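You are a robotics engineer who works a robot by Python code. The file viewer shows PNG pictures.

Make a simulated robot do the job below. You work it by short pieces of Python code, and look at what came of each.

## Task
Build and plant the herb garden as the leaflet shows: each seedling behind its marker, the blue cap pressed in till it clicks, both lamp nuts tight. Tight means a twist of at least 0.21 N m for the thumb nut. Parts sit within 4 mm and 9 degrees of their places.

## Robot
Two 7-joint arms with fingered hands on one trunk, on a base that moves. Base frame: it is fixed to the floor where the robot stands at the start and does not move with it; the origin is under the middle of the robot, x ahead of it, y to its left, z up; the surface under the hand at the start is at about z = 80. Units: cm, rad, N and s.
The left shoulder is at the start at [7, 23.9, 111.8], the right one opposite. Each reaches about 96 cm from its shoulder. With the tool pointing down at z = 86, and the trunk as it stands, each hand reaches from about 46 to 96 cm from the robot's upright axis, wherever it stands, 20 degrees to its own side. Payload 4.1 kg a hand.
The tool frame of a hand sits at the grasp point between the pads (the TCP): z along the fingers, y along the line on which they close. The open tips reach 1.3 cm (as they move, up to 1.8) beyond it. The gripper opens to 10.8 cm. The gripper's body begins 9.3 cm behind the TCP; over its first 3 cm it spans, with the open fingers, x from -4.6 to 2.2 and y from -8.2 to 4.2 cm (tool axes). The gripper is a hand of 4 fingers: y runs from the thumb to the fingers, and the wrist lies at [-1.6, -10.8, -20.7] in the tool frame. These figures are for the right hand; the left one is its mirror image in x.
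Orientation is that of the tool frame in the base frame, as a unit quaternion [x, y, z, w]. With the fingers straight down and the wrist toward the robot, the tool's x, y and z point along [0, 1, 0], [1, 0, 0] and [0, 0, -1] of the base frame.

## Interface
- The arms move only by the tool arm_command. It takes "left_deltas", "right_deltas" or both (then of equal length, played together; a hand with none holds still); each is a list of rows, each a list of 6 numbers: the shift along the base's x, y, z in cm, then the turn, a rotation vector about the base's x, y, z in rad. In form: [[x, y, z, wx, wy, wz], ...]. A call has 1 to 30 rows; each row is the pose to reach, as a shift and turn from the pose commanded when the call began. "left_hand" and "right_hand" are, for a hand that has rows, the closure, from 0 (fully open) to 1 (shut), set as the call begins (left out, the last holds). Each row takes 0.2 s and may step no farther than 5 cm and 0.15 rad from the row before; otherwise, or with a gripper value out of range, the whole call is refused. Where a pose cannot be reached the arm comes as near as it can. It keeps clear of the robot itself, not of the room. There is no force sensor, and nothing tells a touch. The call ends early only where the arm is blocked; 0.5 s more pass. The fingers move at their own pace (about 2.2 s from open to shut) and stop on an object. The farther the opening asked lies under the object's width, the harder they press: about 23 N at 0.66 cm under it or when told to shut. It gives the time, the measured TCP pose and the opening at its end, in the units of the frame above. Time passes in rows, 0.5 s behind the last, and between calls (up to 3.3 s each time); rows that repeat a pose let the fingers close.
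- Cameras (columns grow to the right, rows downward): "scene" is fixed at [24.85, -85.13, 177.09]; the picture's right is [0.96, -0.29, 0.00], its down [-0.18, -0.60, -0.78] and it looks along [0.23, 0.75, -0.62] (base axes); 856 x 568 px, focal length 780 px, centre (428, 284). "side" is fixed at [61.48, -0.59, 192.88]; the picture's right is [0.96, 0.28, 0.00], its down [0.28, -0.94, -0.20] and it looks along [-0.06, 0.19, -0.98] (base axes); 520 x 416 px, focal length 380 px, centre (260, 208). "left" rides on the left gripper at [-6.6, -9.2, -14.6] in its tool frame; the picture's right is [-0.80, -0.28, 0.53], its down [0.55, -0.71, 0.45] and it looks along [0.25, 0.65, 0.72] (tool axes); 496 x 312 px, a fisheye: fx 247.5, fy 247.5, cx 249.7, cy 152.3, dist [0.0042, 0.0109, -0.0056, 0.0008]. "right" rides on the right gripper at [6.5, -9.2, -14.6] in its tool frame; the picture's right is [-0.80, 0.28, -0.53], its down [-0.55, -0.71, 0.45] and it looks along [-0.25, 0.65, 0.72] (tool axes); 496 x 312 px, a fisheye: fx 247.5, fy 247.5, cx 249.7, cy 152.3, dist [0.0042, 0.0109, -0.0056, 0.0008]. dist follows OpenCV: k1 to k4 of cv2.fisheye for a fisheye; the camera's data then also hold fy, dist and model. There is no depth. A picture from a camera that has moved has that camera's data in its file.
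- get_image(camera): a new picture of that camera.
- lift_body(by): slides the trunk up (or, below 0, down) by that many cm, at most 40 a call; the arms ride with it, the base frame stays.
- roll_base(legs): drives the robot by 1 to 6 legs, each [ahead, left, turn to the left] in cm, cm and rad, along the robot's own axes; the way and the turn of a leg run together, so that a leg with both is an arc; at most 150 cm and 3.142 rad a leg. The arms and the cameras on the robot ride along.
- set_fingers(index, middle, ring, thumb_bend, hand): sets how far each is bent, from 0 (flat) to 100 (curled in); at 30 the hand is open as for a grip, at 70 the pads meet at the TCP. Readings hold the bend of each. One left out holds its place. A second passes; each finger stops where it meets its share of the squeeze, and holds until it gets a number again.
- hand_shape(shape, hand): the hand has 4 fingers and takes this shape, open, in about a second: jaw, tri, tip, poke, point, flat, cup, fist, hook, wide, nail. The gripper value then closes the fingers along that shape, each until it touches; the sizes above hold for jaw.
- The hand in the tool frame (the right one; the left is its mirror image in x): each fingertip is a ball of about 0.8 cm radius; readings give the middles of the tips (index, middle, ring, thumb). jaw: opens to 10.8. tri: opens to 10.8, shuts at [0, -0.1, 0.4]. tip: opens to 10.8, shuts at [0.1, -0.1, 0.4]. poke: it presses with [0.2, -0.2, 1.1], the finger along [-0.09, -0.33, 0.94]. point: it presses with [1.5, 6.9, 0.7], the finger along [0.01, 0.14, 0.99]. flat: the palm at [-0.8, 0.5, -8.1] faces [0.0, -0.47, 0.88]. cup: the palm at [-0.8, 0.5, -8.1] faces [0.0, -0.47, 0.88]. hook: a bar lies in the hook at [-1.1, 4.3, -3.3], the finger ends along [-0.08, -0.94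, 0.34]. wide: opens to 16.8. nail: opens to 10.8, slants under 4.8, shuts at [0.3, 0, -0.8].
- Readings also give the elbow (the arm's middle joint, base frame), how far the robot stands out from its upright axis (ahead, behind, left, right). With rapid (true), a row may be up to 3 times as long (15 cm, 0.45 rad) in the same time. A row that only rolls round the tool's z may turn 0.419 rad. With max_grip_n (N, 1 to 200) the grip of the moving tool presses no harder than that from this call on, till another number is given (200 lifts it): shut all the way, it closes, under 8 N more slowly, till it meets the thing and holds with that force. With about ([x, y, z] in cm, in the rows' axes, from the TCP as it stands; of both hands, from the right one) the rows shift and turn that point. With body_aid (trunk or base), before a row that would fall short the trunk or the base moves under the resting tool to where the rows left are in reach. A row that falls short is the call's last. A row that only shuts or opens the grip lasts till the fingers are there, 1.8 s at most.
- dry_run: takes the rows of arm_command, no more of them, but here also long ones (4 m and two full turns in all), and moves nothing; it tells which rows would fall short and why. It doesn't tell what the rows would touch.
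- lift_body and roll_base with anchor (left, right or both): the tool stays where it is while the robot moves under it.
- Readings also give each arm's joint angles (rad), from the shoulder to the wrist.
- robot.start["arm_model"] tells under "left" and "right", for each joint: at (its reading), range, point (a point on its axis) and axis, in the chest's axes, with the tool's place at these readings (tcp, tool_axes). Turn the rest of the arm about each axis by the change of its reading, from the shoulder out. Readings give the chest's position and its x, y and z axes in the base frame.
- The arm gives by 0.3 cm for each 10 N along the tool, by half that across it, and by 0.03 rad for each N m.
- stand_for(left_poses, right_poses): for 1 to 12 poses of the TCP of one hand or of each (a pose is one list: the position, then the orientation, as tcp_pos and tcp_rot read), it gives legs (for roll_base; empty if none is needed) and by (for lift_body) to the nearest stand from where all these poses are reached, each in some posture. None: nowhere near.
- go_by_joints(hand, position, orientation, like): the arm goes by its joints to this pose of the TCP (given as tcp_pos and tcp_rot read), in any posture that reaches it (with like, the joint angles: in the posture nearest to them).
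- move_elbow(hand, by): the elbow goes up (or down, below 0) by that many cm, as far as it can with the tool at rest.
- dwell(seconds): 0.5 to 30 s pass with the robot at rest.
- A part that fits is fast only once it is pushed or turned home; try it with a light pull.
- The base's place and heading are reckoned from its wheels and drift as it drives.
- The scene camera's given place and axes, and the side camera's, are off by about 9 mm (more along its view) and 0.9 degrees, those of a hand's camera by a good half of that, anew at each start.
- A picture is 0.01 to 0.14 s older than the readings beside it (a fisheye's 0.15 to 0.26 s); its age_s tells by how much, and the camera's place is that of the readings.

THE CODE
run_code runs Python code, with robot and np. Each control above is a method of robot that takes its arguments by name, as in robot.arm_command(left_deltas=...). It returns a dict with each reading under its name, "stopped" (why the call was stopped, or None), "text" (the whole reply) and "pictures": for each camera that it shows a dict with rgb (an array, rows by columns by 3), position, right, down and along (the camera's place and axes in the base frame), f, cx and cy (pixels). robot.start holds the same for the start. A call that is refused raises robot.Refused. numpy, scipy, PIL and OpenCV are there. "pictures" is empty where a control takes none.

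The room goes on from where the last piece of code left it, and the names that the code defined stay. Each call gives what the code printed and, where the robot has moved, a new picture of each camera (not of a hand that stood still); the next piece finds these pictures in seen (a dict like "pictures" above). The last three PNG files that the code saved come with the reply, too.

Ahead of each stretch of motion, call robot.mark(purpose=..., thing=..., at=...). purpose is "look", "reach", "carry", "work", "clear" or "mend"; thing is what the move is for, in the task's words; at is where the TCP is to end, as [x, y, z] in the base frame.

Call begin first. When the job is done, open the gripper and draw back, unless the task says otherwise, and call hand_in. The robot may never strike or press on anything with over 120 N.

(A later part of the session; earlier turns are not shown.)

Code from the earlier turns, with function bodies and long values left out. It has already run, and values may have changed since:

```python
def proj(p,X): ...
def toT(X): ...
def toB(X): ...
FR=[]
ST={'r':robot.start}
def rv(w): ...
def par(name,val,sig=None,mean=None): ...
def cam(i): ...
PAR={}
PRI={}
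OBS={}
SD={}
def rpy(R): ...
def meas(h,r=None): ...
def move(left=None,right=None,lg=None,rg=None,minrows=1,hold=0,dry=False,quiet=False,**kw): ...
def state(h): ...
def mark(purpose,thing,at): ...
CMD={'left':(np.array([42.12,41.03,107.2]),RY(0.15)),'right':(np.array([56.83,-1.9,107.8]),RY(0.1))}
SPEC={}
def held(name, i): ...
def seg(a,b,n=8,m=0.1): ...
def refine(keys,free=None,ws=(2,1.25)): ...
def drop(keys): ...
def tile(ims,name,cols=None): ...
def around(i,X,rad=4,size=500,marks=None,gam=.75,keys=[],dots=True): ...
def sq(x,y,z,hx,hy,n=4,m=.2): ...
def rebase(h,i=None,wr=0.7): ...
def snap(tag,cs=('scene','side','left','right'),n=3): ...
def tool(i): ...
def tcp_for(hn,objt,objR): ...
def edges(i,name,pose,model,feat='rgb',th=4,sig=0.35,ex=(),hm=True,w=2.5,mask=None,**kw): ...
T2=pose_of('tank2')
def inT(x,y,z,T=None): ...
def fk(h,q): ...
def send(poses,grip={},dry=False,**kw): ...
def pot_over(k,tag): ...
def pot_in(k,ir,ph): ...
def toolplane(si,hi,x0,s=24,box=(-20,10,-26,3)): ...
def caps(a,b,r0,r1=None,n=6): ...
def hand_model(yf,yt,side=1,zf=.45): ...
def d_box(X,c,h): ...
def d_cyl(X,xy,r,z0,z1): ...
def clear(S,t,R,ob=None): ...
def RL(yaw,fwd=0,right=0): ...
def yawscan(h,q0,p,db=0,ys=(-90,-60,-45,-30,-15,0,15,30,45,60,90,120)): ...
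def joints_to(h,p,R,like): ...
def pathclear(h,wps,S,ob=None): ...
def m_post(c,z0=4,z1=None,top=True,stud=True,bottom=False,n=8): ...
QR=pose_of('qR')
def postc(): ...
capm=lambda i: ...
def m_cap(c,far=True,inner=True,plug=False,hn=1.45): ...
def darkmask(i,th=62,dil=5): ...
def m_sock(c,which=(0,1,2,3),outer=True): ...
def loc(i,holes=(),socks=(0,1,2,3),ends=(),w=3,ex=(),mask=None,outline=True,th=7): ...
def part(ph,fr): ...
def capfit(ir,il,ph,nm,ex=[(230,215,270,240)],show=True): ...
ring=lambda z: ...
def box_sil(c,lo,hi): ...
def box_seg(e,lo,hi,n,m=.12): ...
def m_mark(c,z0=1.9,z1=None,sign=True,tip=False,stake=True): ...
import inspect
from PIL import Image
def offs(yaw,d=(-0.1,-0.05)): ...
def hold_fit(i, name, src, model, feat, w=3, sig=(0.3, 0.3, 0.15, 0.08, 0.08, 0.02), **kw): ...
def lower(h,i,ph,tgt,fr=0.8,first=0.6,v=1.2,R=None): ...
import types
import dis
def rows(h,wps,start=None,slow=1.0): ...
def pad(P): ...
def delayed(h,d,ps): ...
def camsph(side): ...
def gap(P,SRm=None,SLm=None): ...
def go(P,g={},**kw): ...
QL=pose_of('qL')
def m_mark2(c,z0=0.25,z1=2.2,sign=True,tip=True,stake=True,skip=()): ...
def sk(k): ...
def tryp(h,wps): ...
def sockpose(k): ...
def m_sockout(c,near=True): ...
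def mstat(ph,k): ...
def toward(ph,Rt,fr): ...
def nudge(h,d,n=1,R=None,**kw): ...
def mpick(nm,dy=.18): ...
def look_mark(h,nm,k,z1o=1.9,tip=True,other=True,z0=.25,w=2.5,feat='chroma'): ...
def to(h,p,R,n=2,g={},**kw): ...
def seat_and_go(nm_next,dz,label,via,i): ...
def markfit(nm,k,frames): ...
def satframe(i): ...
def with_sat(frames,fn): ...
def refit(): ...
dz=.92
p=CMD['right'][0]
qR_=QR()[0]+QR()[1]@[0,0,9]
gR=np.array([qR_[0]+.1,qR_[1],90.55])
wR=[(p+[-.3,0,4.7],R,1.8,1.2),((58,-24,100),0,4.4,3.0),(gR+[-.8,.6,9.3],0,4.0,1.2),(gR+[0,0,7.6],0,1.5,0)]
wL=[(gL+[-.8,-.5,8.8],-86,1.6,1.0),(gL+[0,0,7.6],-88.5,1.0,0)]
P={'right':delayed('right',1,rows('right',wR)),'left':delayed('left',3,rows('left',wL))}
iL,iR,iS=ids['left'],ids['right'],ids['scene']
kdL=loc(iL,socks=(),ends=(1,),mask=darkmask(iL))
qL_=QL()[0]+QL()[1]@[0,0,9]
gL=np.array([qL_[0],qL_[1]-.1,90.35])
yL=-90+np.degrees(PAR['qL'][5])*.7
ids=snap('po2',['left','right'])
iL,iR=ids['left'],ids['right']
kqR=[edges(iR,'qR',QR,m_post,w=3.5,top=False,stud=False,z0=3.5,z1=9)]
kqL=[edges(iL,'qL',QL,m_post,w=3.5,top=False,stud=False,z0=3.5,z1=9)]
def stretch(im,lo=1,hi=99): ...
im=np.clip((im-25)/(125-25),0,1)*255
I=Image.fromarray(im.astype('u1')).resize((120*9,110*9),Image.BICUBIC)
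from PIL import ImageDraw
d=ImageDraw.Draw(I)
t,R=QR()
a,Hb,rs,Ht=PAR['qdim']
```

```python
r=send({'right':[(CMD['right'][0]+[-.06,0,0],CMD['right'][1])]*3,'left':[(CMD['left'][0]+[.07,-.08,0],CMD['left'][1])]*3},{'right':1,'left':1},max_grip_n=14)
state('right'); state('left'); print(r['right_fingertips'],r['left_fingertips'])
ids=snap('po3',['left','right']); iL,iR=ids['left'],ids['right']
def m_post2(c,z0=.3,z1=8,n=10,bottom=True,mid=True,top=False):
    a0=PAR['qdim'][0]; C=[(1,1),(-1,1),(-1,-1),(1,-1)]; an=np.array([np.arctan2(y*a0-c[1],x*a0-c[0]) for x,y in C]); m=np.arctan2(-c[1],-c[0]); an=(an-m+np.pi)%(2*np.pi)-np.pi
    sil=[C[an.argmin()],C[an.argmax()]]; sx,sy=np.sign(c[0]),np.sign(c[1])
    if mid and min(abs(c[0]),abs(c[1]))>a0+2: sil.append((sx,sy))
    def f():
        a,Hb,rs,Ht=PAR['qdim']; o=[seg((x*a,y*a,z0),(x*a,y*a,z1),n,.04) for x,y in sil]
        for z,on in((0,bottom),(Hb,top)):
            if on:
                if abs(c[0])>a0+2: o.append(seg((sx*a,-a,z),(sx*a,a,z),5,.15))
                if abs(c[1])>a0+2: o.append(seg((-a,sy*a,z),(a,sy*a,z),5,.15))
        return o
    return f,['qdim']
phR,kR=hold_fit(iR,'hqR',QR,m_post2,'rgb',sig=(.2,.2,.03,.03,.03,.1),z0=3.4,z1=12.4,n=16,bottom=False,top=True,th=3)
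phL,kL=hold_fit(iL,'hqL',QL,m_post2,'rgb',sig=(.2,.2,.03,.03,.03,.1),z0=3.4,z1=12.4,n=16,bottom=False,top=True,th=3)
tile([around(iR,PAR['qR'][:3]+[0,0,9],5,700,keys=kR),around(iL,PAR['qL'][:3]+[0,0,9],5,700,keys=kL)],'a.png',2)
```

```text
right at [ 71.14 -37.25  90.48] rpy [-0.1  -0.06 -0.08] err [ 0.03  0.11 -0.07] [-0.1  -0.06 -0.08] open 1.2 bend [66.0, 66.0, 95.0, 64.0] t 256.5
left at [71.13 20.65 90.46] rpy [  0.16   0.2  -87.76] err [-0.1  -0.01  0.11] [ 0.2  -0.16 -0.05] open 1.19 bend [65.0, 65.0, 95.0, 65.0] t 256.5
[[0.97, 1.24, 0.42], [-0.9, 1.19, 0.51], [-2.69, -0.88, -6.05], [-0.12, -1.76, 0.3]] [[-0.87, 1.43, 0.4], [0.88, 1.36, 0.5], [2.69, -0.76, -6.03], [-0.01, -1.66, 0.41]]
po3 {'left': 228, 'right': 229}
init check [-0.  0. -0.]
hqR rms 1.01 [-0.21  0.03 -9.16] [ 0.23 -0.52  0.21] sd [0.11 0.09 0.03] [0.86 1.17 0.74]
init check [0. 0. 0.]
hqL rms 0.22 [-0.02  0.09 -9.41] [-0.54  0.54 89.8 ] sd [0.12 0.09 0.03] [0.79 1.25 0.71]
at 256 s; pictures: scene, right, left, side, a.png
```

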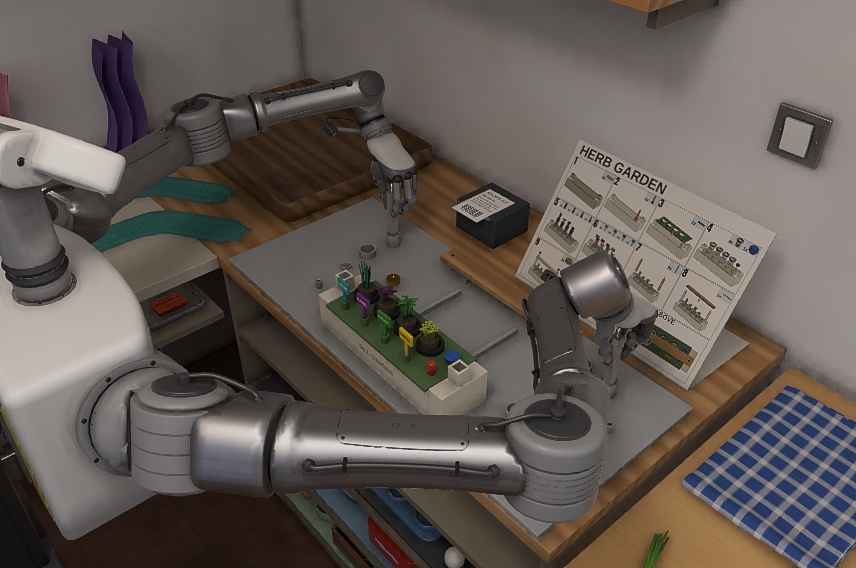

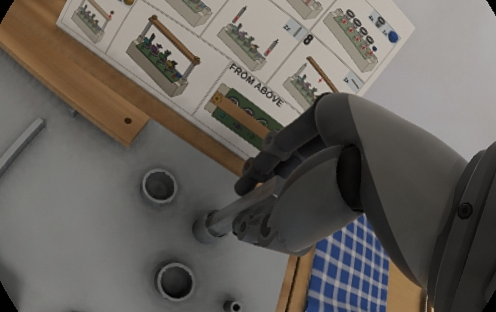

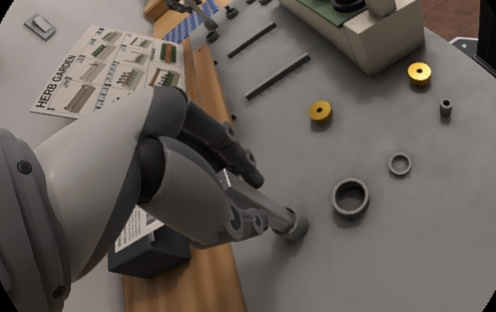

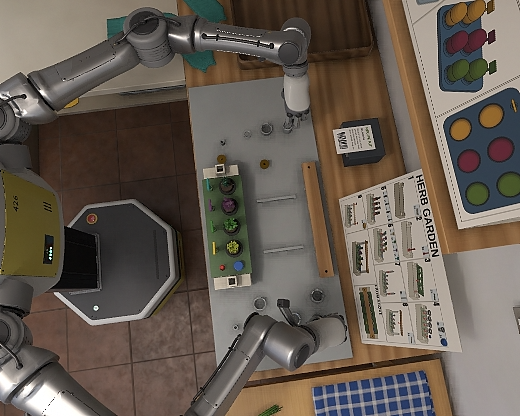

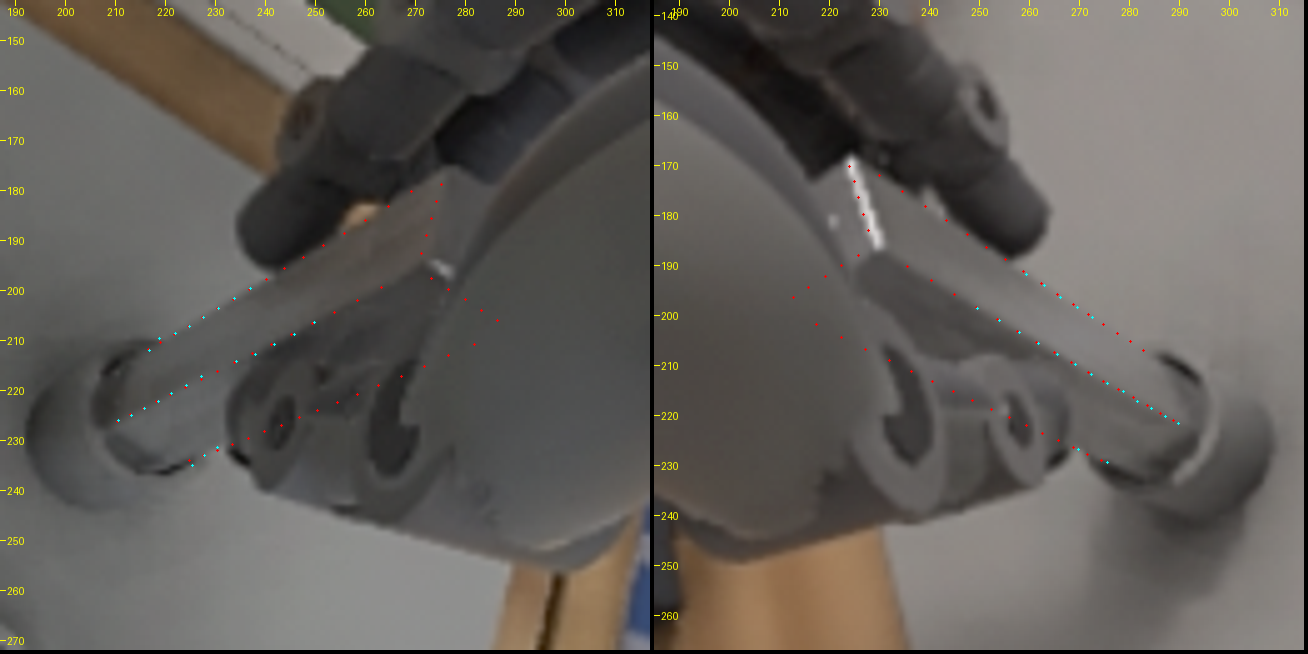

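```python
rebase('right',iR,0); rebase('left',iL,0)
tyaw=np.degrees(np.arctan2(T2()[1][1,0],T2()[1][0,0])); RT=T2()[1].copy(); print(tyaw,RT[:,2])
SO={'left':inT(0,15.6,PAR['tdim'][-1] if False else 9.93),'right':inT(0,-15.6,9.93)}; print(SO,PAR['tdim'])
RTz=rv([0,0,np.radians(tyaw)])
pR,RR=CMD['right']; pL,RL_=CMD['left']
p1,R1=tcp_for('hqR',SO['right']+[0,0,.9],RTz); p2,R2=tcp_for('hqL',SO['left']+[0,0,.9],RTz); print(p1,rpy(R1),p2,rpy(R2))
wR=[(pR+[0,0,4.4],RR,1.3,.8),(p1+[3,-2,2.0],R1,3.6,2.0),(p1,R1,1.3,0)]
wL=[(pL+[0,0,4.4],RL_,1.3,.8),(p2+[3,2,2.0],R2,3.6,2.0),(p2,R2,1.3,0)]
mark('carry','two square posts to the tank sockets',p1)
move(right=wR,left=wL)
ids=snap('po4',['scene','side','left','right']); iL,iR,iS=ids['left'],ids['right'],ids['scene']
phR=held('hqR',iR); phL=held('hqL',iL)
tile([around(iR,SO['right']+[0,0,2],5,600),around(iL,SO['left']+[0,0,2],5,600),around(iS,SO['right']+[0,0,3],6,600),around(iS,SO['left']+[0,0,3],6,600)],'a.png',2)
```

```text
rebase right [ 0.08  0.09 -0.09] [-0.09  0.01 -0.06]
rebase left [-0.1   0.02  0.13] [ 0.24 -0.14  0.03]
-0.5370579731954418 [-0.  0.  1.]
{'left': array([49.3 ,  7.34, 91.01]), 'right': array([ 49.01, -23.85,  91.09])} [ 17.2    4.99   7.04  14.05   6.55   0.46  15.6    1.27   0.85   9.93  -2.25 -11.57   1.65   1.28   1.92]
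[ 49.3  -23.85 101.15] [-0.23  0.52 -0.74] [ 49.12   7.41 101.33] [  0.54  -0.54 -90.34]
15 rows
left at [ 35.07  34.19 101.23] rpy [  0.12  -0.53 -66.64] err [-14.05  26.78  -0.09] [-0.07  0.42 23.7 ] open 1.07 bend [65.0, 70.0, 100.0, 66.0] t 260.7
right at [ 58.22   7.82 101.16] rpy [-0.02  0.66 22.72] err [ 8.91 31.68  0.01] [ 0.18  0.18 23.46] open 1.12 bend [71.0, 67.0, 100.0, 65.0] t 260.7
po4 {'scene': 230, 'side': 231, 'left': 232, 'right': 233}
at 261 s; pictures: scene, right, left, side, a.png
```

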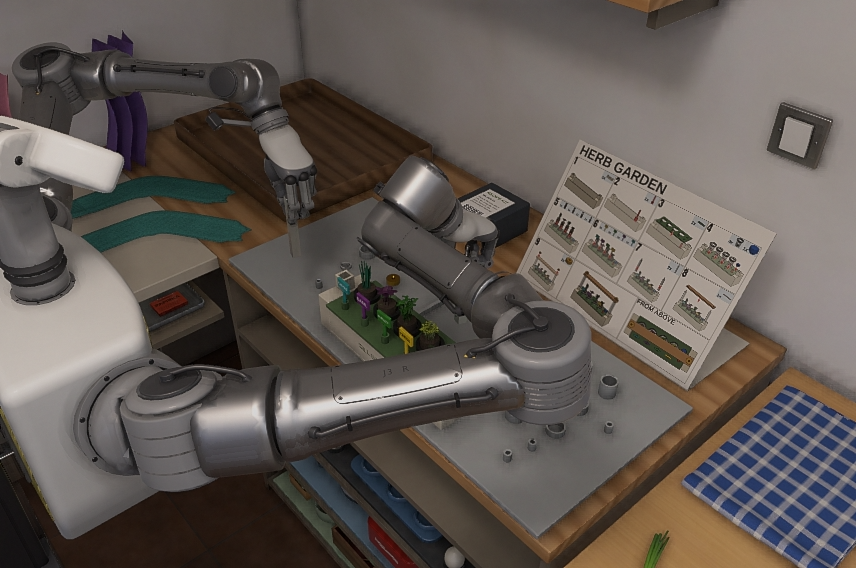

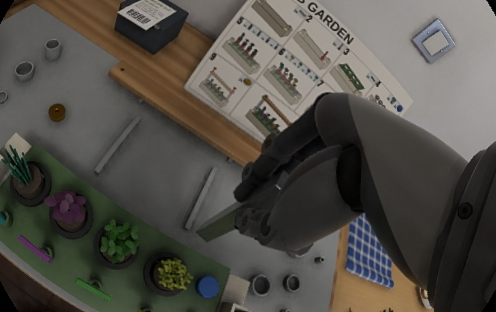

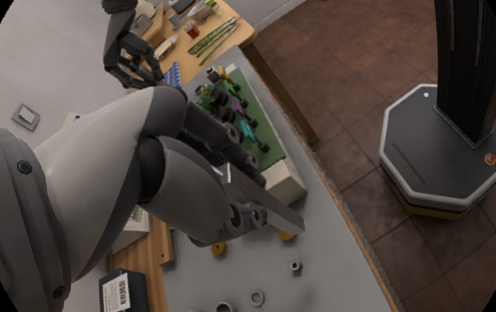

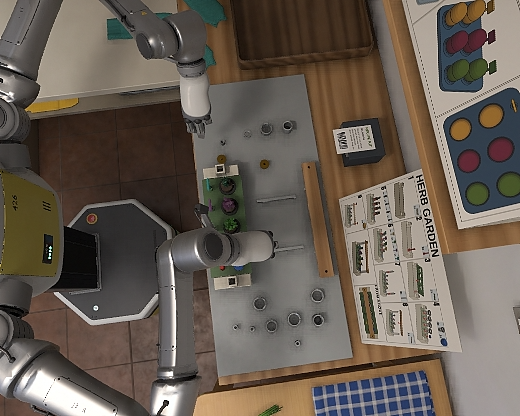

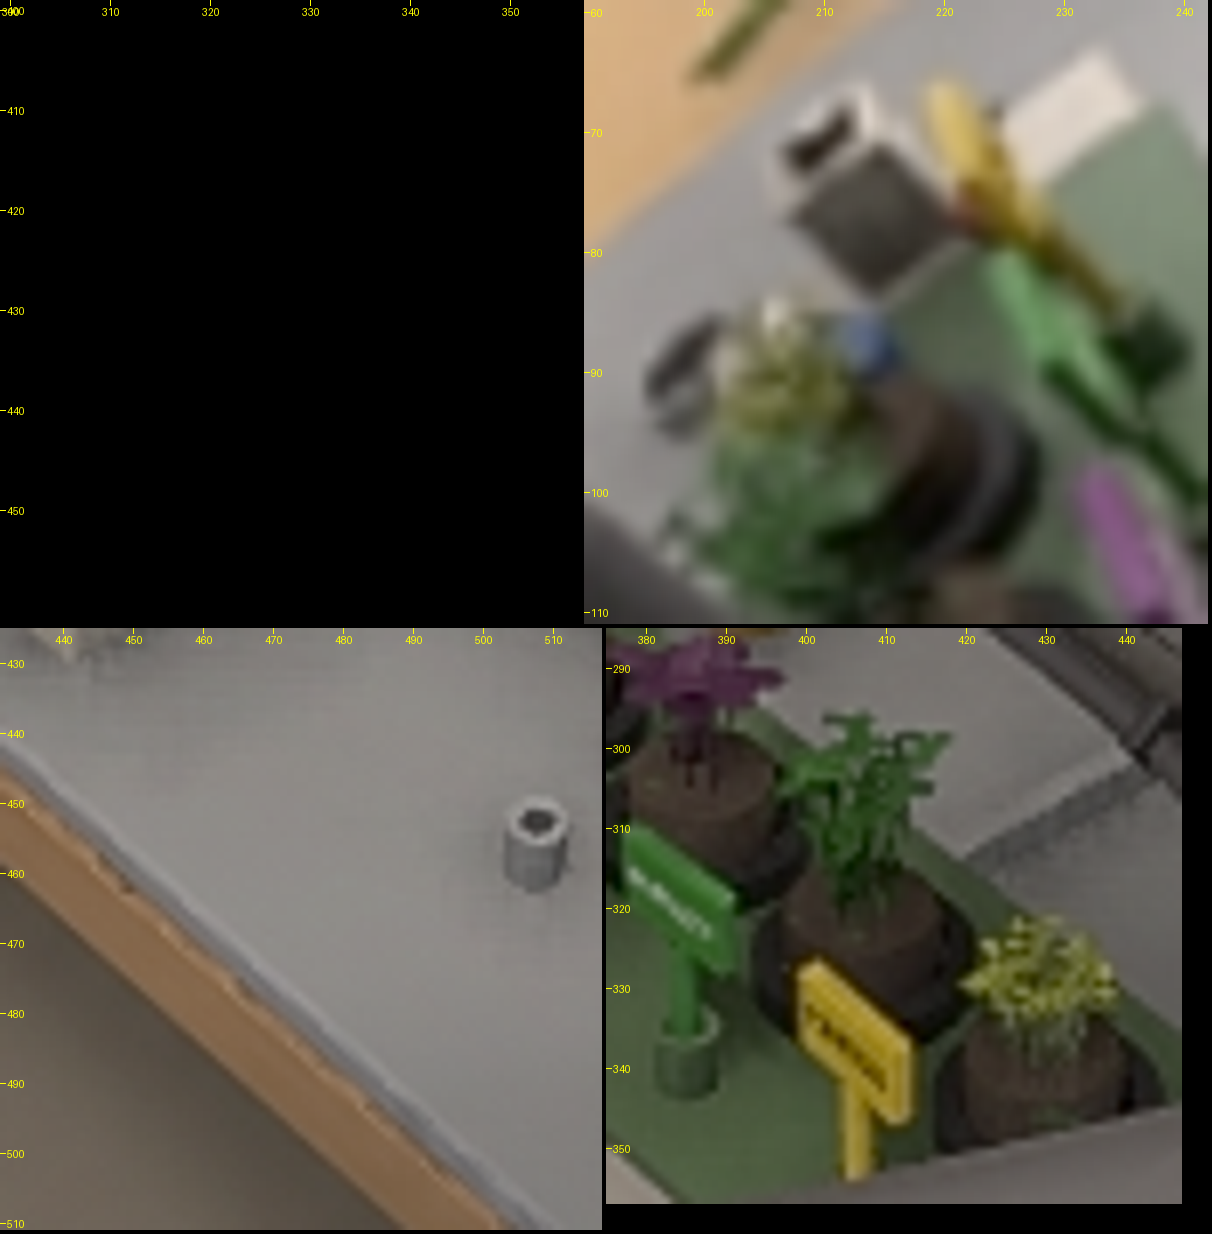

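```python
RT=rv([0,0,np.radians(24)])
print(toT(np.array(ST['r']['right_tcp_pos'])),toT(np.array(ST['r']['left_tcp_pos'])))
# check against the fixed scene camera as stored before
p=robot.get_image(camera='scene')['pictures']['scene']; print(toT(np.array(p['position'])),FR[222]['position'],FR[230]['position'])
def names(c):
    s=set(c.co_names)
    for k in c.co_consts:
        if isinstance(k,types.CodeType): s|=names(k)
    return s
use={}
for k,v in list(globals().items()):
    if isinstance(v,types.FunctionType) and v.__globals__ is globals():
        for n_ in names(v.__code__):
            if n_ in globals() and not isinstance(globals()[n_],(types.FunctionType,types.ModuleType,type)): use.setdefault(n_,[]).append(k)
print({k:v[:5] for k,v in use.items()})
```

```text
[ 49.87  31.08 101.15] [ 17.87  45.46 101.3 ]
[ 57.33 -67.66 177.09] [-11.92 -87.88 177.09] [ 23.95 -84.91 177.32]
{'O0': ['res'], 'cams': ['res'], 'P': ['res'], 'RT': ['toT', 'toB', 'keep', 'show', 'meas'], 'ST': ['keep', 'meas', 'send', 'state', 'shape'], 'FR': ['keep', 'f', 'cam', 'fdeps', 'handmask'], 'FEAT': ['f', 'colmask', '_search', 'darkmask'], 'PRI': ['par', 'solve'], 'PAR': ['par', 'tool', 'cam', 'pt', 'solve'], 'FSIG': ['tool'], 'MOUNT': ['cam', 'fdeps', 'handmask', 'fres', '_tool'], 'OBS': ['addobs', 'solve', 'report', 'drop', 'view'], 'SD': ['solve', 'cals', 'pp', 'loc', 'hold_fit'], 'R0': ['RY', 'rpy', 'held', 'ph', 'tcp_for'], 'CMD': ['plan', 'rows_of', 'send', 'move', 'state'], 'robot': ['send', 'shape', 'snap', 'mark', 'joints_to'], 'SPEC': ['search', 'edges', 'drop', 'view', '_search'], 'd': ['ring', 'capfit'], 'AM': ['fk', 'ikstep', 'yawscan'], 'FILLED': ['pot_over', 'pot_in', 'look_mark'], 'OB': ['clear'], 'hc': ['capfit'], 'hm_': ['capfit'], 'SR': ['gap'], 'SL': ['gap'], 'dyaw':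 ['mstat', 'markfit'], 'SKP': ['look_mark', 'markfit'], 'iL': ['refit'], 'iR': ['refit']}
at 261 s; pictures: none, as the robot has not moved
```

```python
RT=rv([0,0,np.radians(-24)])
print(toT(np.array(p['position']))-FR[222]['position'],RT@np.array(p['along'])-FR[222]['along'],toB(toT(np.array([1.,2,3]))))
for h in('left','right'):
    m=meas(h); print(h,m[0],rpy(m[1])); CMD[h]=(m[0].copy(),m[1].copy())
ids=snap('po5',['scene','side','left','right']); iL,iR,iS=ids['left'],ids['right'],ids['scene']
kdR=loc(iR,socks=(),ends=(),mask=darkmask(iR)); kdL=loc(iL,socks=(),ends=(1,),mask=darkmask(iL))
phR=held('hqR',iR); phL=held('hqL',iL); print(phR()[0],phL()[0])
for q in [q for q in list(SPEC) if q[1] in('hqR','hqL')]: drop(q)
par('hqR',PAR['hqR'].copy(),[.5,.5,.03,.06,.06,.1]); par('hqL',PAR['hqL'].copy(),[.5,.5,.03,.06,.06,.1])
kR=[edges(iR,'hqR',phR,m_post2,w=4,z0=.3,z1=7,th=3)]; kL=[edges(iL,'hqL',phL,m_post2,w=4,z0=.3,z1=7,th=3),edges(iS,'hqL',phL,m_post2,w=3,z0=.3,z1=7,th=3,mid=False)]
print(refine(kR+kL,['hqR','hqL'],ws=(3,2,1.25)))
for n_ in('hqR','hqL'): print(n_,PAR[n_][:3],np.degrees(PAR[n_][3:]))
dif=np.abs(FR[ids['side']]['rgb'].astype(int)-FR[223]['rgb'].astype(int)).max(2)
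tile([around(iR,phR()[0]+[0,0,5],6,600,keys=kR),around(iL,phL()[0]+[0,0,5],6,600,keys=kL),around(iS,phL()[0]+[0,0,5],7,600,keys=kL),around(iS,np.array([48,-6,91.]),14,600)],'a.png',2)
```

```text
[ 0.  0. -0.] [ 0. -0.  0.] [1. 2. 3.]
left [ 45.74  17.14 101.3 ] [  0.15  -0.38 -90.1 ]
right [ 56.47 -16.26 101.15] [ 0.13  0.64 -0.74]
po5 {'scene': 234, 'side': 235, 'left': 236, 'right': 237}
loc 237 right rms 0.31 tool [ 56.51 -16.36 101.12] corr [ 0.01 -0.05 -0.07] sd [0.04 0.05 0.06]
loc 236 left rms 1.06 tool [ 45.59  17.28 101.28] corr [-0.13  0.12 -0.01] sd [0.04 0.05 0.08]
[ 56.19 -16.31  91.96] [45.7  17.22 91.87]
2.536774908408773
hqR [-0.29  0.01 -9.17] [ 2.04  2.45 -1.4 ]
hqL [-0.18 -0.21 -9.42] [-0.46  1.03 78.61]
at 261 s; pictures: a.png
```

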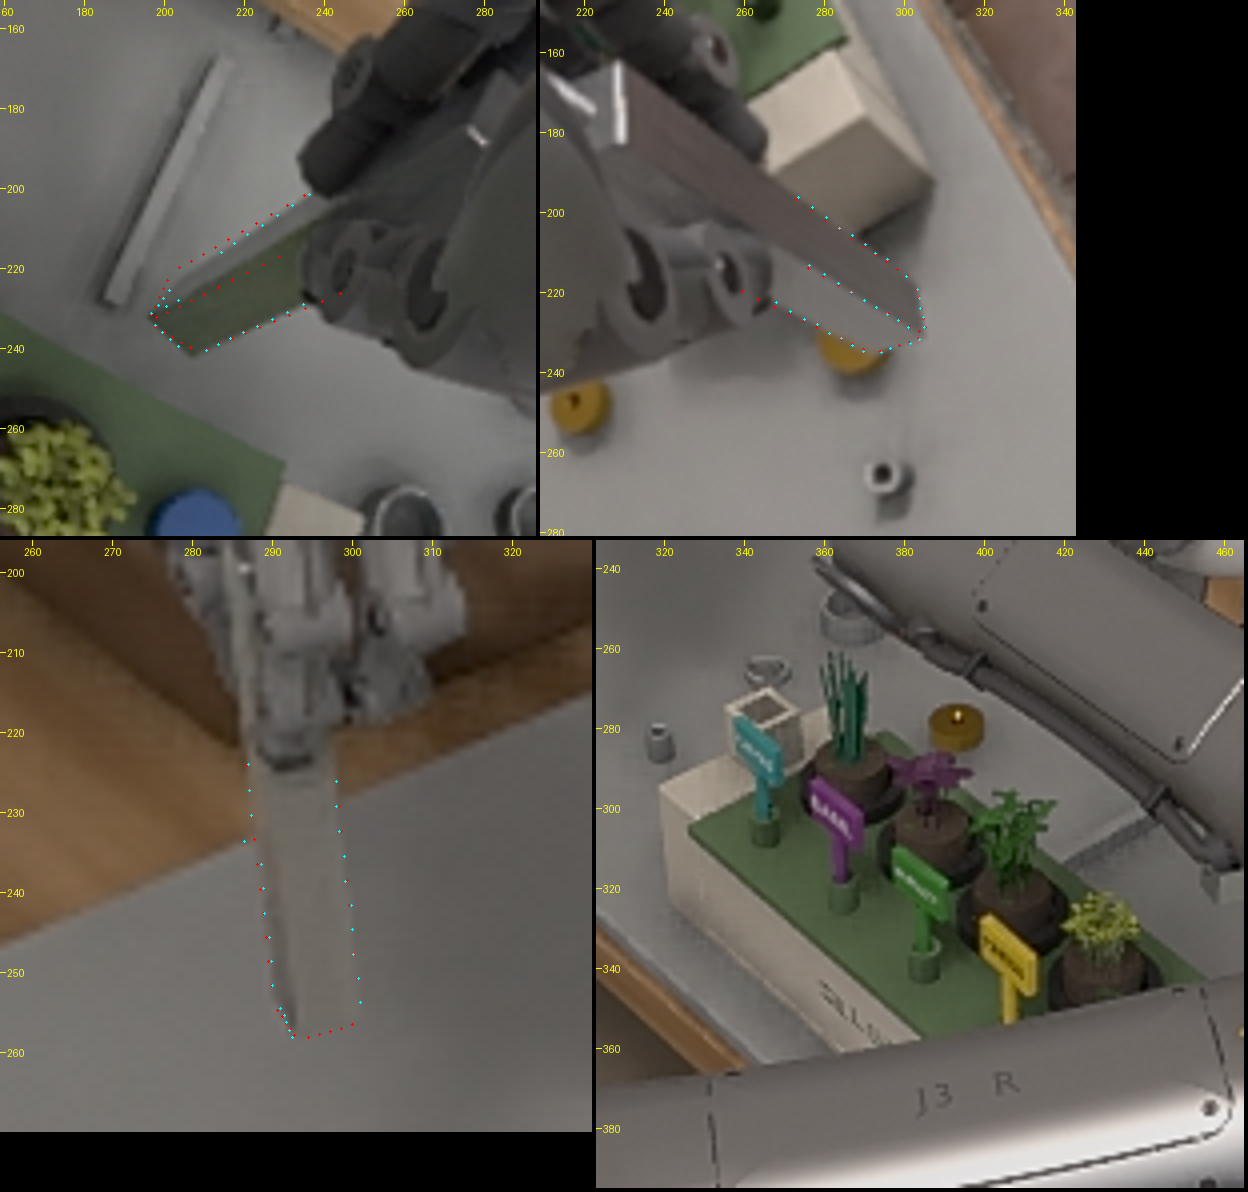

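```python
print(ST['r']['right_fingertips'],ST['r']['left_fingertips'])
best=None
for y0 in (-30,-20,-10,10,20):
    for q in [q for q in list(SPEC) if q[1]=='hqR']: drop(q)
    par('hqR',np.array([-.29,.0,-9.17,np.radians(2),np.radians(2.4),np.radians(y0)]),[.5,.5,.03,.06,.06,.3])
    kR=[edges(iR,'hqR',phR,m_post2,w=3,z0=.3,z1=6,th=3)]
    e=refine(kR,['hqR'],ws=(3,2,1.25)); print(y0,round(e,2),PAR['hqR'][:3],np.degrees(PAR['hqR'][3:]))
par('hqR',np.array([-.29,.0,-9.17,np.radians(2),np.radians(2.4),np.radians(-20)]),[.5,.5,.03,.06,.06,.3])
kR=[edges(iR,'hqR',phR,m_post2,w=3,z0=.3,z1=6,th=3)]; refine(kR,['hqR'],ws=(3,2,1.25))
kR+=[edges(iR,'hqRt',phR,m_post2,w=2,z0=9.5,z1=12.5,th=3,top=True,bottom=False,hm=False)]
tile([around(iR,phR()[0]+[0,0,7],4.5,900,keys=kR,gam=.55),around(iL,phL()[0]+[0,0,7],4.5,900,keys=kL,gam=.7)],'a.png',2); drop((iR,'hqRt'))
```

```text
[[0.93, 0.72, 0.27], [-0.82, 1.24, 0.27], [-2.7, -0.41, -7.08], [0.06, -1.2, 0.19]] [[-0.97, 1.37, 0.4], [1.03, 0.85, 0.25], [2.73, -0.57, -7.02], [-0.08, -1.21, 0.31]]
-30 1.82 [-0.38  0.12 -9.17] [2.97 3.55 0.08]
-20 2.24 [-0.3   0.01 -9.17] [ 2.29  2.96 -0.87]
-10 2.24 [-0.3   0.01 -9.17] [ 2.32  3.01 -0.84]
10 2.44 [-0.32  0.03 -9.18] [ 2.48  3.01 -1.92]
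20 2.02 [-0.31  0.01 -9.17] [2.41 3.4  0.35]
at 261 s; pictures: a.png
```

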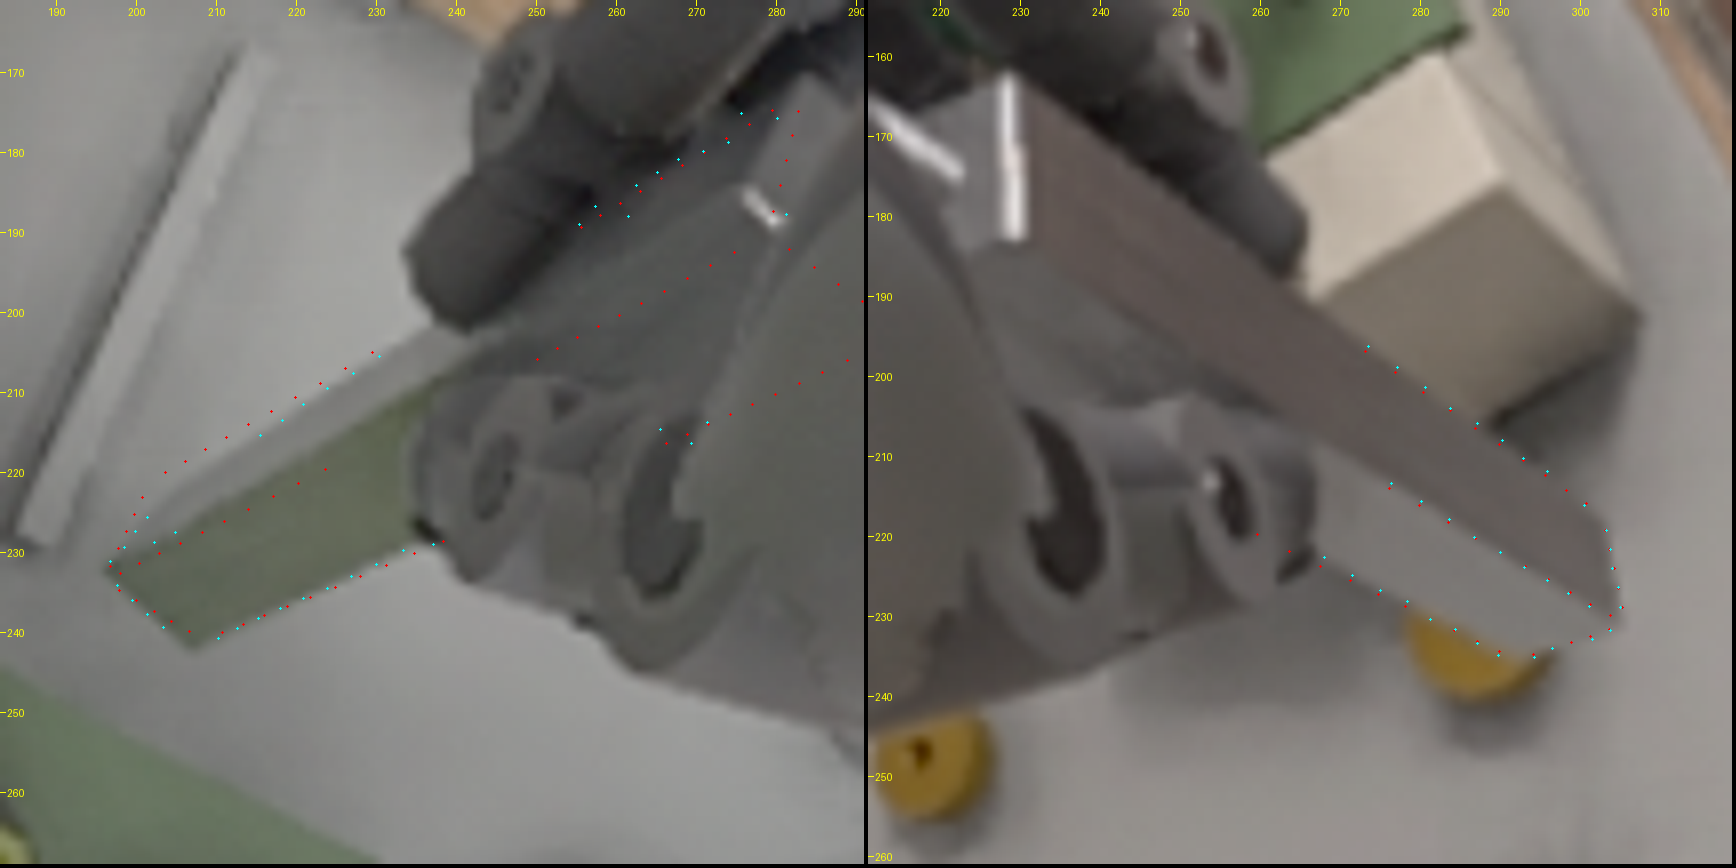

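```python
from scipy.optimize import least_squares as lsq
a_,Hb_=PAR['qdim'][:2]
def corner_fit(i,nm,ph,pts,x0):
    def res_(v):
        PAR[nm][:]=np.r_[v[0],v[1],x0[2],v[2:]]; t,R=ph(); o=[]
        for X,uv in pts: o+=list(np.ravel(proj(cam(i),t+R@np.array(X)))-uv)
        return np.r_[o,(v[:2]-x0[:2])/.3,(v[2:4]-x0[3:5])/.06]
    s=lsq(res_,np.r_[x0[:2],x0[3:]]); res_(s.x); print(np.round(s.fun,1),PAR[nm][:3],np.degrees(PAR[nm][3:]))
corner_fit(iR,'hqR',phR,[((-a_,a_,0),(196.3,232.3)),((-a_,-a_,0),(207,242)),((a_,a_,0),(200,223.5)),((-a_,a_,Hb_),(276,184)),((a_,a_,Hb_),(283.5,170))],np.array([-.3,0,-9.17,0,0,0]))
for q in [q for q in list(SPEC) if q[1]=='hqR']: drop(q)
par('hqR',PAR['hqR'].copy(),[.5,.5,.03,.06,.06,.2])
kR=[edges(iR,'hqR',phR,m_post2,w=2,z0=.3,z1=6,th=3)]; print(refine(kR,['hqR'],ws=(1.5,1.25)),PAR['hqR'][:3],np.degrees(PAR['hqR'][3:]),SD['hqR'][:3],np.degrees(SD['hqR'][3:]))
kR+=[edges(iR,'hqRt',phR,m_post2,w=2,z0=9.5,z1=12.5,th=3,top=True,bottom=False,hm=False)]
kL+=[edges(iL,'hqLt',phL,m_post2,w=2,z0=9.5,z1=12.5,th=3,top=True,bottom=False,hm=False)]
tile([around(iR,phR()[0]+[0,0,7],4.5,900,keys=kR,gam=.55),around(iL,phL()[0]+[0,0,7],4.5,900,keys=kL,gam=.7)],'a.png',2); drop((iR,'hqRt')); drop((iL,'hqLt'))
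```

```text
[-1.4  0.9 -0.3  0.3  2.1 -1.4  0.4  0.6 -0.5 -0.7 -0.4  0.1  0.5  1.2] [-0.43  0.04 -9.17] [ 1.57  4.26 -9.  ]
2.259361430641825 [-0.33  0.06 -9.17] [2.9  3.93 0.91] [0.02 0.02 0.03] [0.15 0.22 0.49]
at 261 s; pictures: a.png
```

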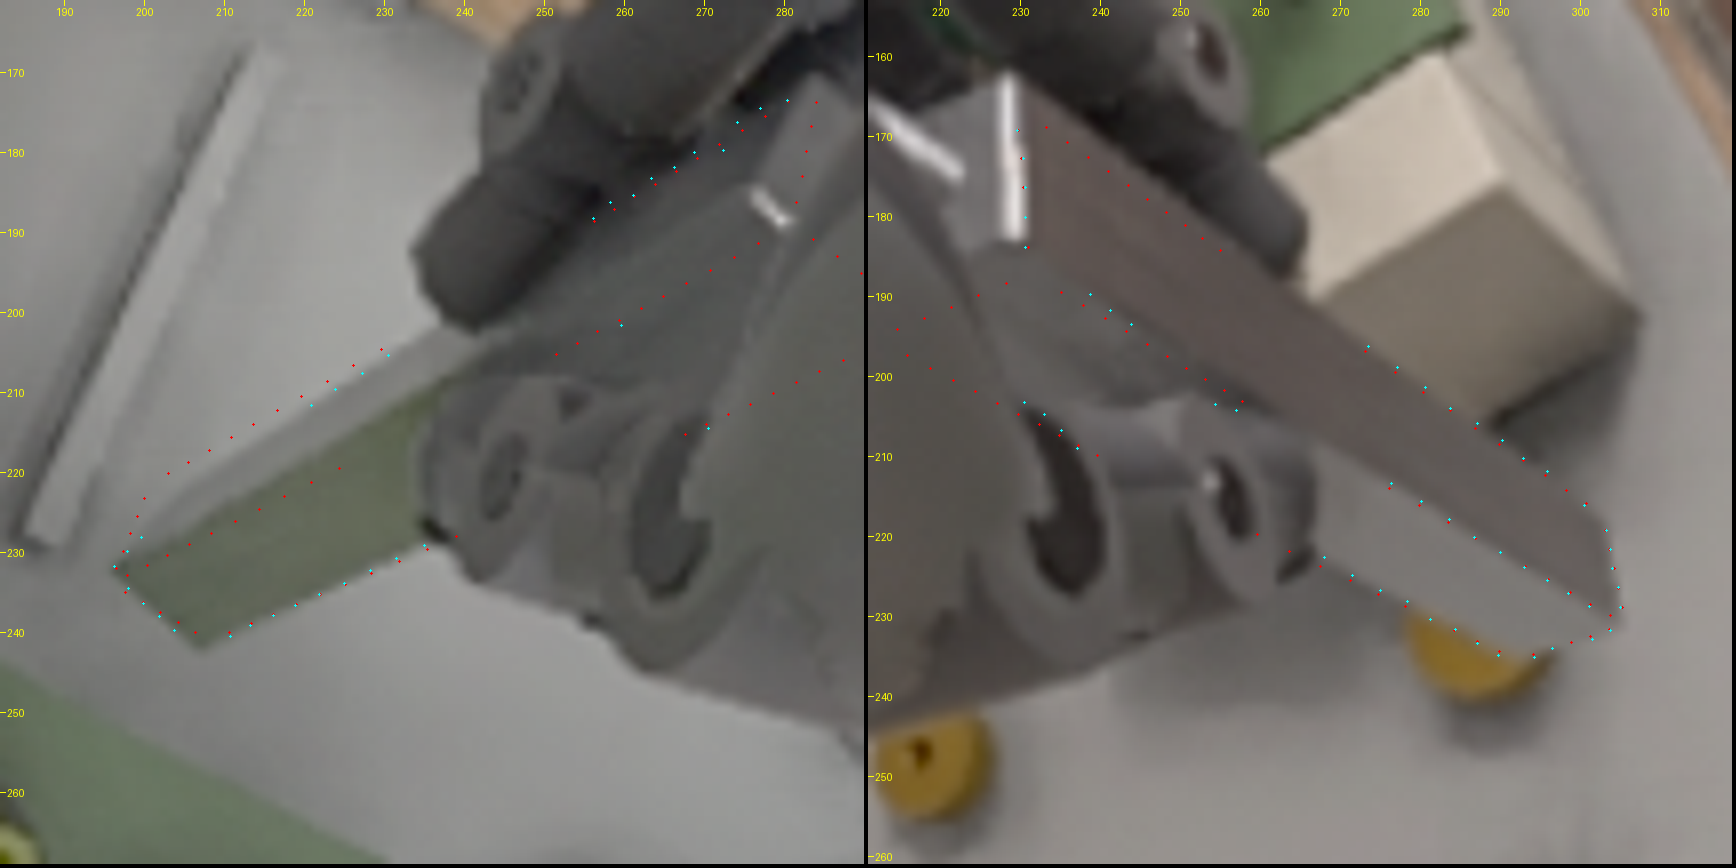

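```python
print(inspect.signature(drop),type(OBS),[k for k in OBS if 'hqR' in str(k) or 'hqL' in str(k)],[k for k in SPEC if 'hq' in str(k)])
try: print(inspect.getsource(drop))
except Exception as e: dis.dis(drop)
print(PRI['hqR'])
```

```text
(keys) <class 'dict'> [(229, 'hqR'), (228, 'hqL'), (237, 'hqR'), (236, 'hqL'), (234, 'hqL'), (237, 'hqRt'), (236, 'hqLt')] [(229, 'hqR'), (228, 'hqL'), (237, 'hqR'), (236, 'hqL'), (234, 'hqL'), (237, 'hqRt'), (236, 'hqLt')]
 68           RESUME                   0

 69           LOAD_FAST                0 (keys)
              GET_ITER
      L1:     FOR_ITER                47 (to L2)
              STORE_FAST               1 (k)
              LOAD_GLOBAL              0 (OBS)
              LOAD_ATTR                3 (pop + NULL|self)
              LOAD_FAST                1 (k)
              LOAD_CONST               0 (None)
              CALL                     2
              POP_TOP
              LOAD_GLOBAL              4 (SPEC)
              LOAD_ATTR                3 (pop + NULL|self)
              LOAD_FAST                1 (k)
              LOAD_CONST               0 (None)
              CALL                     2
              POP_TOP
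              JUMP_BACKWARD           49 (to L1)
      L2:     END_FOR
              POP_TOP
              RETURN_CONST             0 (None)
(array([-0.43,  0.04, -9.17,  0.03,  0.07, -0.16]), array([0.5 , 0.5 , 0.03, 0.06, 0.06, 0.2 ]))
at 261 s; pictures: none, as the robot has not moved
```

```python
def dropn(*nms): drop([k for k in list(OBS)+list(SPEC) if isinstance(k,tuple) and len(k)>1 and k[1] in nms])
dropn('hqR','hqL','hqRt','hqLt')
corner_fit(iR,'hqR',phR,[((-a_,a_,0),(196.3,232.3)),((-a_,-a_,0),(207,242)),((a_,a_,0),(200,223.5)),((-a_,a_,Hb_),(276,184)),((a_,a_,Hb_),(283.5,170))],np.array([-.3,0,-9.17,0,0,0]))
par('hqR',PAR['hqR'].copy(),[.5,.5,.05,.06,.06,.2]); par('hqL',PAR['hqL'].copy(),[.5,.5,.05,.06,.06,.2])
kR=[edges(iR,'hqR',phR,m_post2,w=2.5,z0=.3,z1=6,th=3)]
kL=[edges(iL,'hqL',phL,m_post2,w=2.5,z0=.3,z1=7,th=3),edges(iS,'hqL',phL,m_post2,w=2,z0=.3,z1=7,th=3,mid=False)]
print(refine(kR+kL,['hqR','hqL'],ws=(2,1.25)))
for n_ in('hqR','hqL'): print(n_,PAR[n_][:3],np.degrees(PAR[n_][3:]),SD[n_][:3],np.degrees(SD[n_][3:]))
kR+=[edges(iR,'hqRt',phR,m_post2,w=2,z0=9.5,z1=12.5,th=3,top=True,bottom=False,hm=False)]
kL+=[edges(iL,'hqLt',phL,m_post2,w=2,z0=9.5,z1=12.5,th=3,top=True,bottom=False,hm=False)]
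tile([around(iR,phR()[0]+[0,0,7],4.5,900,keys=kR,gam=.55),around(iL,phL()[0]+[0,0,7],4.5,900,keys=kL,gam=.7)],'a.png',2); dropn('hqRt','hqLt')
```

```text
[-1.4  0.9 -0.3  0.3  2.1 -1.4  0.4  0.6 -0.5 -0.7 -0.4  0.1  0.5  1.2] [-0.43  0.04 -9.17] [ 1.57  4.26 -9.  ]
0.5959940490212368
hqR [-0.39 -0.08 -9.18] [  1.63   4.5  -14.71] [0.03 0.02 0.05] [0.86 1.27 0.55]
hqL [-0.2  -0.18 -9.44] [ 0.15  2.08 76.47] [0.02 0.01 0.04] [0.21 0.35 0.55]
at 261 s; pictures: a.png
```

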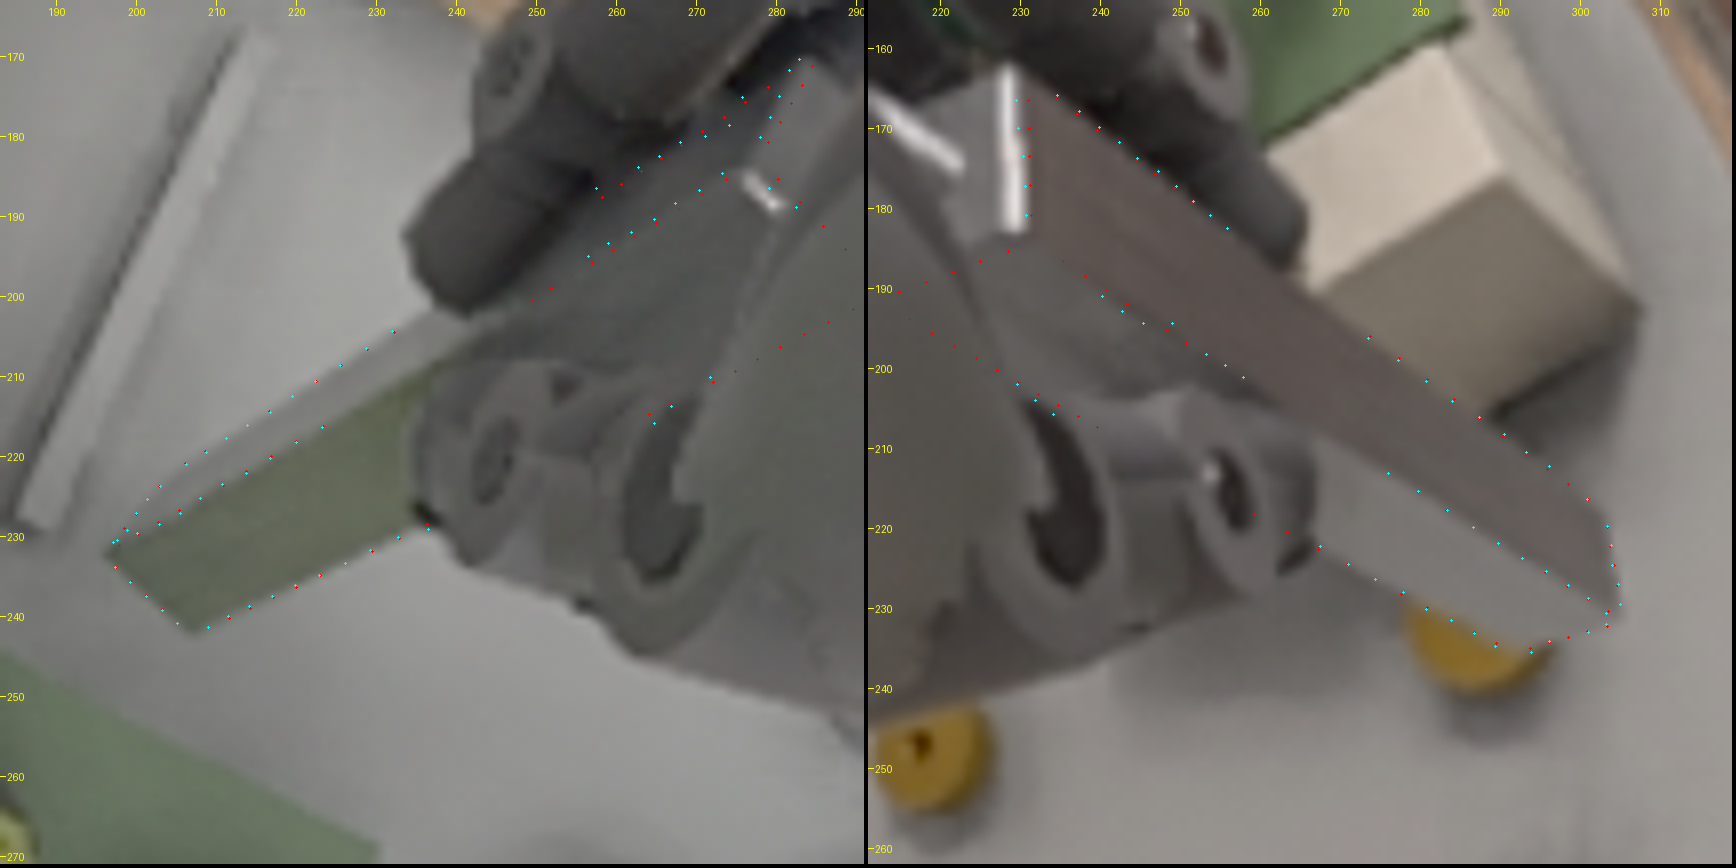

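```python
rebase('right',iR); rebase('left',iL)
p1,R1=tcp_for('hqR',SO['right']+[0,0,.8],RTz); p2,R2=tcp_for('hqL',SO['left']+[0,0,.8],RTz); print(p1,rpy(R1),p2,rpy(R2))
wR=[(p1+[1,1,.5],R1,2.4,0.8),(p1,R1,1.0,0)]
wL=[(p2+[-.4,1,.5],R2,2.4,0.8),(p2,R2,1.0,0)]
mark('mend','two square posts to the tank sockets',p1)
move(right=wR,left=wL)
def pstat(ph,h):
    t,R=ph(); print(h,'bottom-socket',t-SO[h],'tilt',np.degrees(R[:2,2]-T2()[1][:2,2]),'yaw',(np.degrees(np.arctan2(R[1,0],R[0,0]))-tyaw+45)%90-45)
def m_tsock(c,e=1,inner=True):
    def f():
        d=PAR['tdim']; y=e*d[6]; a,b,H=d[7],d[8],d[9]; o=sq(0,y,H,a,a,5,.12)
        if inner: o+=sq(0,y,H,b,b,4,.15)
        return o
    return f,['tdim']
def look_posts(hs=('right','left'),w=2.5,z0=.3,bottom=True,sz=.05):
    ids=snap('post',['scene','side']+list(hs)); iS=ids['scene']; out={}; ims=[]
    for h in hs:
        i=ids[h]; nm='hqR' if h=='right' else 'hqL'; e=-1 if h=='right' else 1
        kd=loc(i,socks=(),ends=(e,),mask=darkmask(i))
        ph=held(nm,i); dropn(nm); par(nm,PAR[nm].copy(),[.3,.3,sz,.04,.04,.15])
        k=[edges(i,nm,ph,m_post2,w=w,z0=z0,z1=6.5,th=3,bottom=bottom),edges(i,nm+'t',ph,m_post2,w=1.5,z0=10,z1=12.5,n=6,th=3,top=False,bottom=False,hm=False,sig=.7)]
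        print(refine(k,[nm],ws=(w*.8,1.25)),PAR[nm][:3],np.degrees(PAR[nm][3:])); pstat(ph,h); out[h]=(i,ph)
        ks=[edges(iS,nm+'s',ph,m_post2,w=1.0,z0=z0,z1=6.5,th=3,bottom=bottom,mid=False)]
        ims+=[around(i,SO[h]+[0,0,1.2],3.6,600,keys=k+kd),around(iS,SO[h]+[0,0,2.5],4.5,600,keys=ks)]
        dropn(nm+'s',nm+'t')
    tile(ims,'a.png',2); print({h:ST['r'][h+'_bend'] for h in hs}); return out
O=look_posts(w=3.5)
```

```text
rebase right [ 0.04 -0.09 -0.03] [-0.07  0.04 -0.  ]
rebase left [-0.15  0.14 -0.02] [-0.11  0.05 -0.15]
[ 48.6  -23.6  101.07] [-1.64 -4.5  14.24] [ 49.47   7.53 101.25] [ -0.15  -2.08 -77.01]
7 rows
left at [ 49.58   7.51 101.18] rpy [ -0.14  -2.25 -77.27] err [ 0.11 -0.02 -0.07] [-0.16 -0.04 -0.27] open 0.69 bend [65.0, 70.0, 100.0, 67.0] t 263.4
right at [ 48.55 -23.65 101.18] rpy [-1.44 -4.65 14.31] err [-0.05 -0.05  0.11] [ 0.22 -0.1   0.09] open 1.18 bend [70.0, 67.0, 100.0, 65.0] t 263.4
post {'scene': 238, 'side': 239, 'right': 240, 'left': 241}
loc 240 right rms 0.64 tool [ 48.53 -23.67 101.27] corr [ 0.02 -0.02  0.04] sd [0.03 0.03 0.04]
1.3823910456666595 [-1.29  0.33 -9.17] [ -2.28   0.17 -29.85]
right bottom-socket [-1.02  0.14  0.93] tilt [-5.21  2.4 ] yaw -15.258102081408303
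loc 241 left rms 0.97 tool [ 49.5    7.34 101.31] corr [-0.07 -0.16  0.13] sd [0.03 0.02 0.05]
1.3985171383531365 [-0.65 -0.31 -9.46] [ 0.25  3.78 73.27]
left bottom-socket [-0.18  0.18  0.82] tilt [ 0.23 -1.59] yaw -3.5605630848719656
{'right': [70.0, 67.0, 100.0, 65.0], 'left': [65.0, 70.0, 100.0, 67.0]}
at 263 s; pictures: scene, right, left, side, a.png
```

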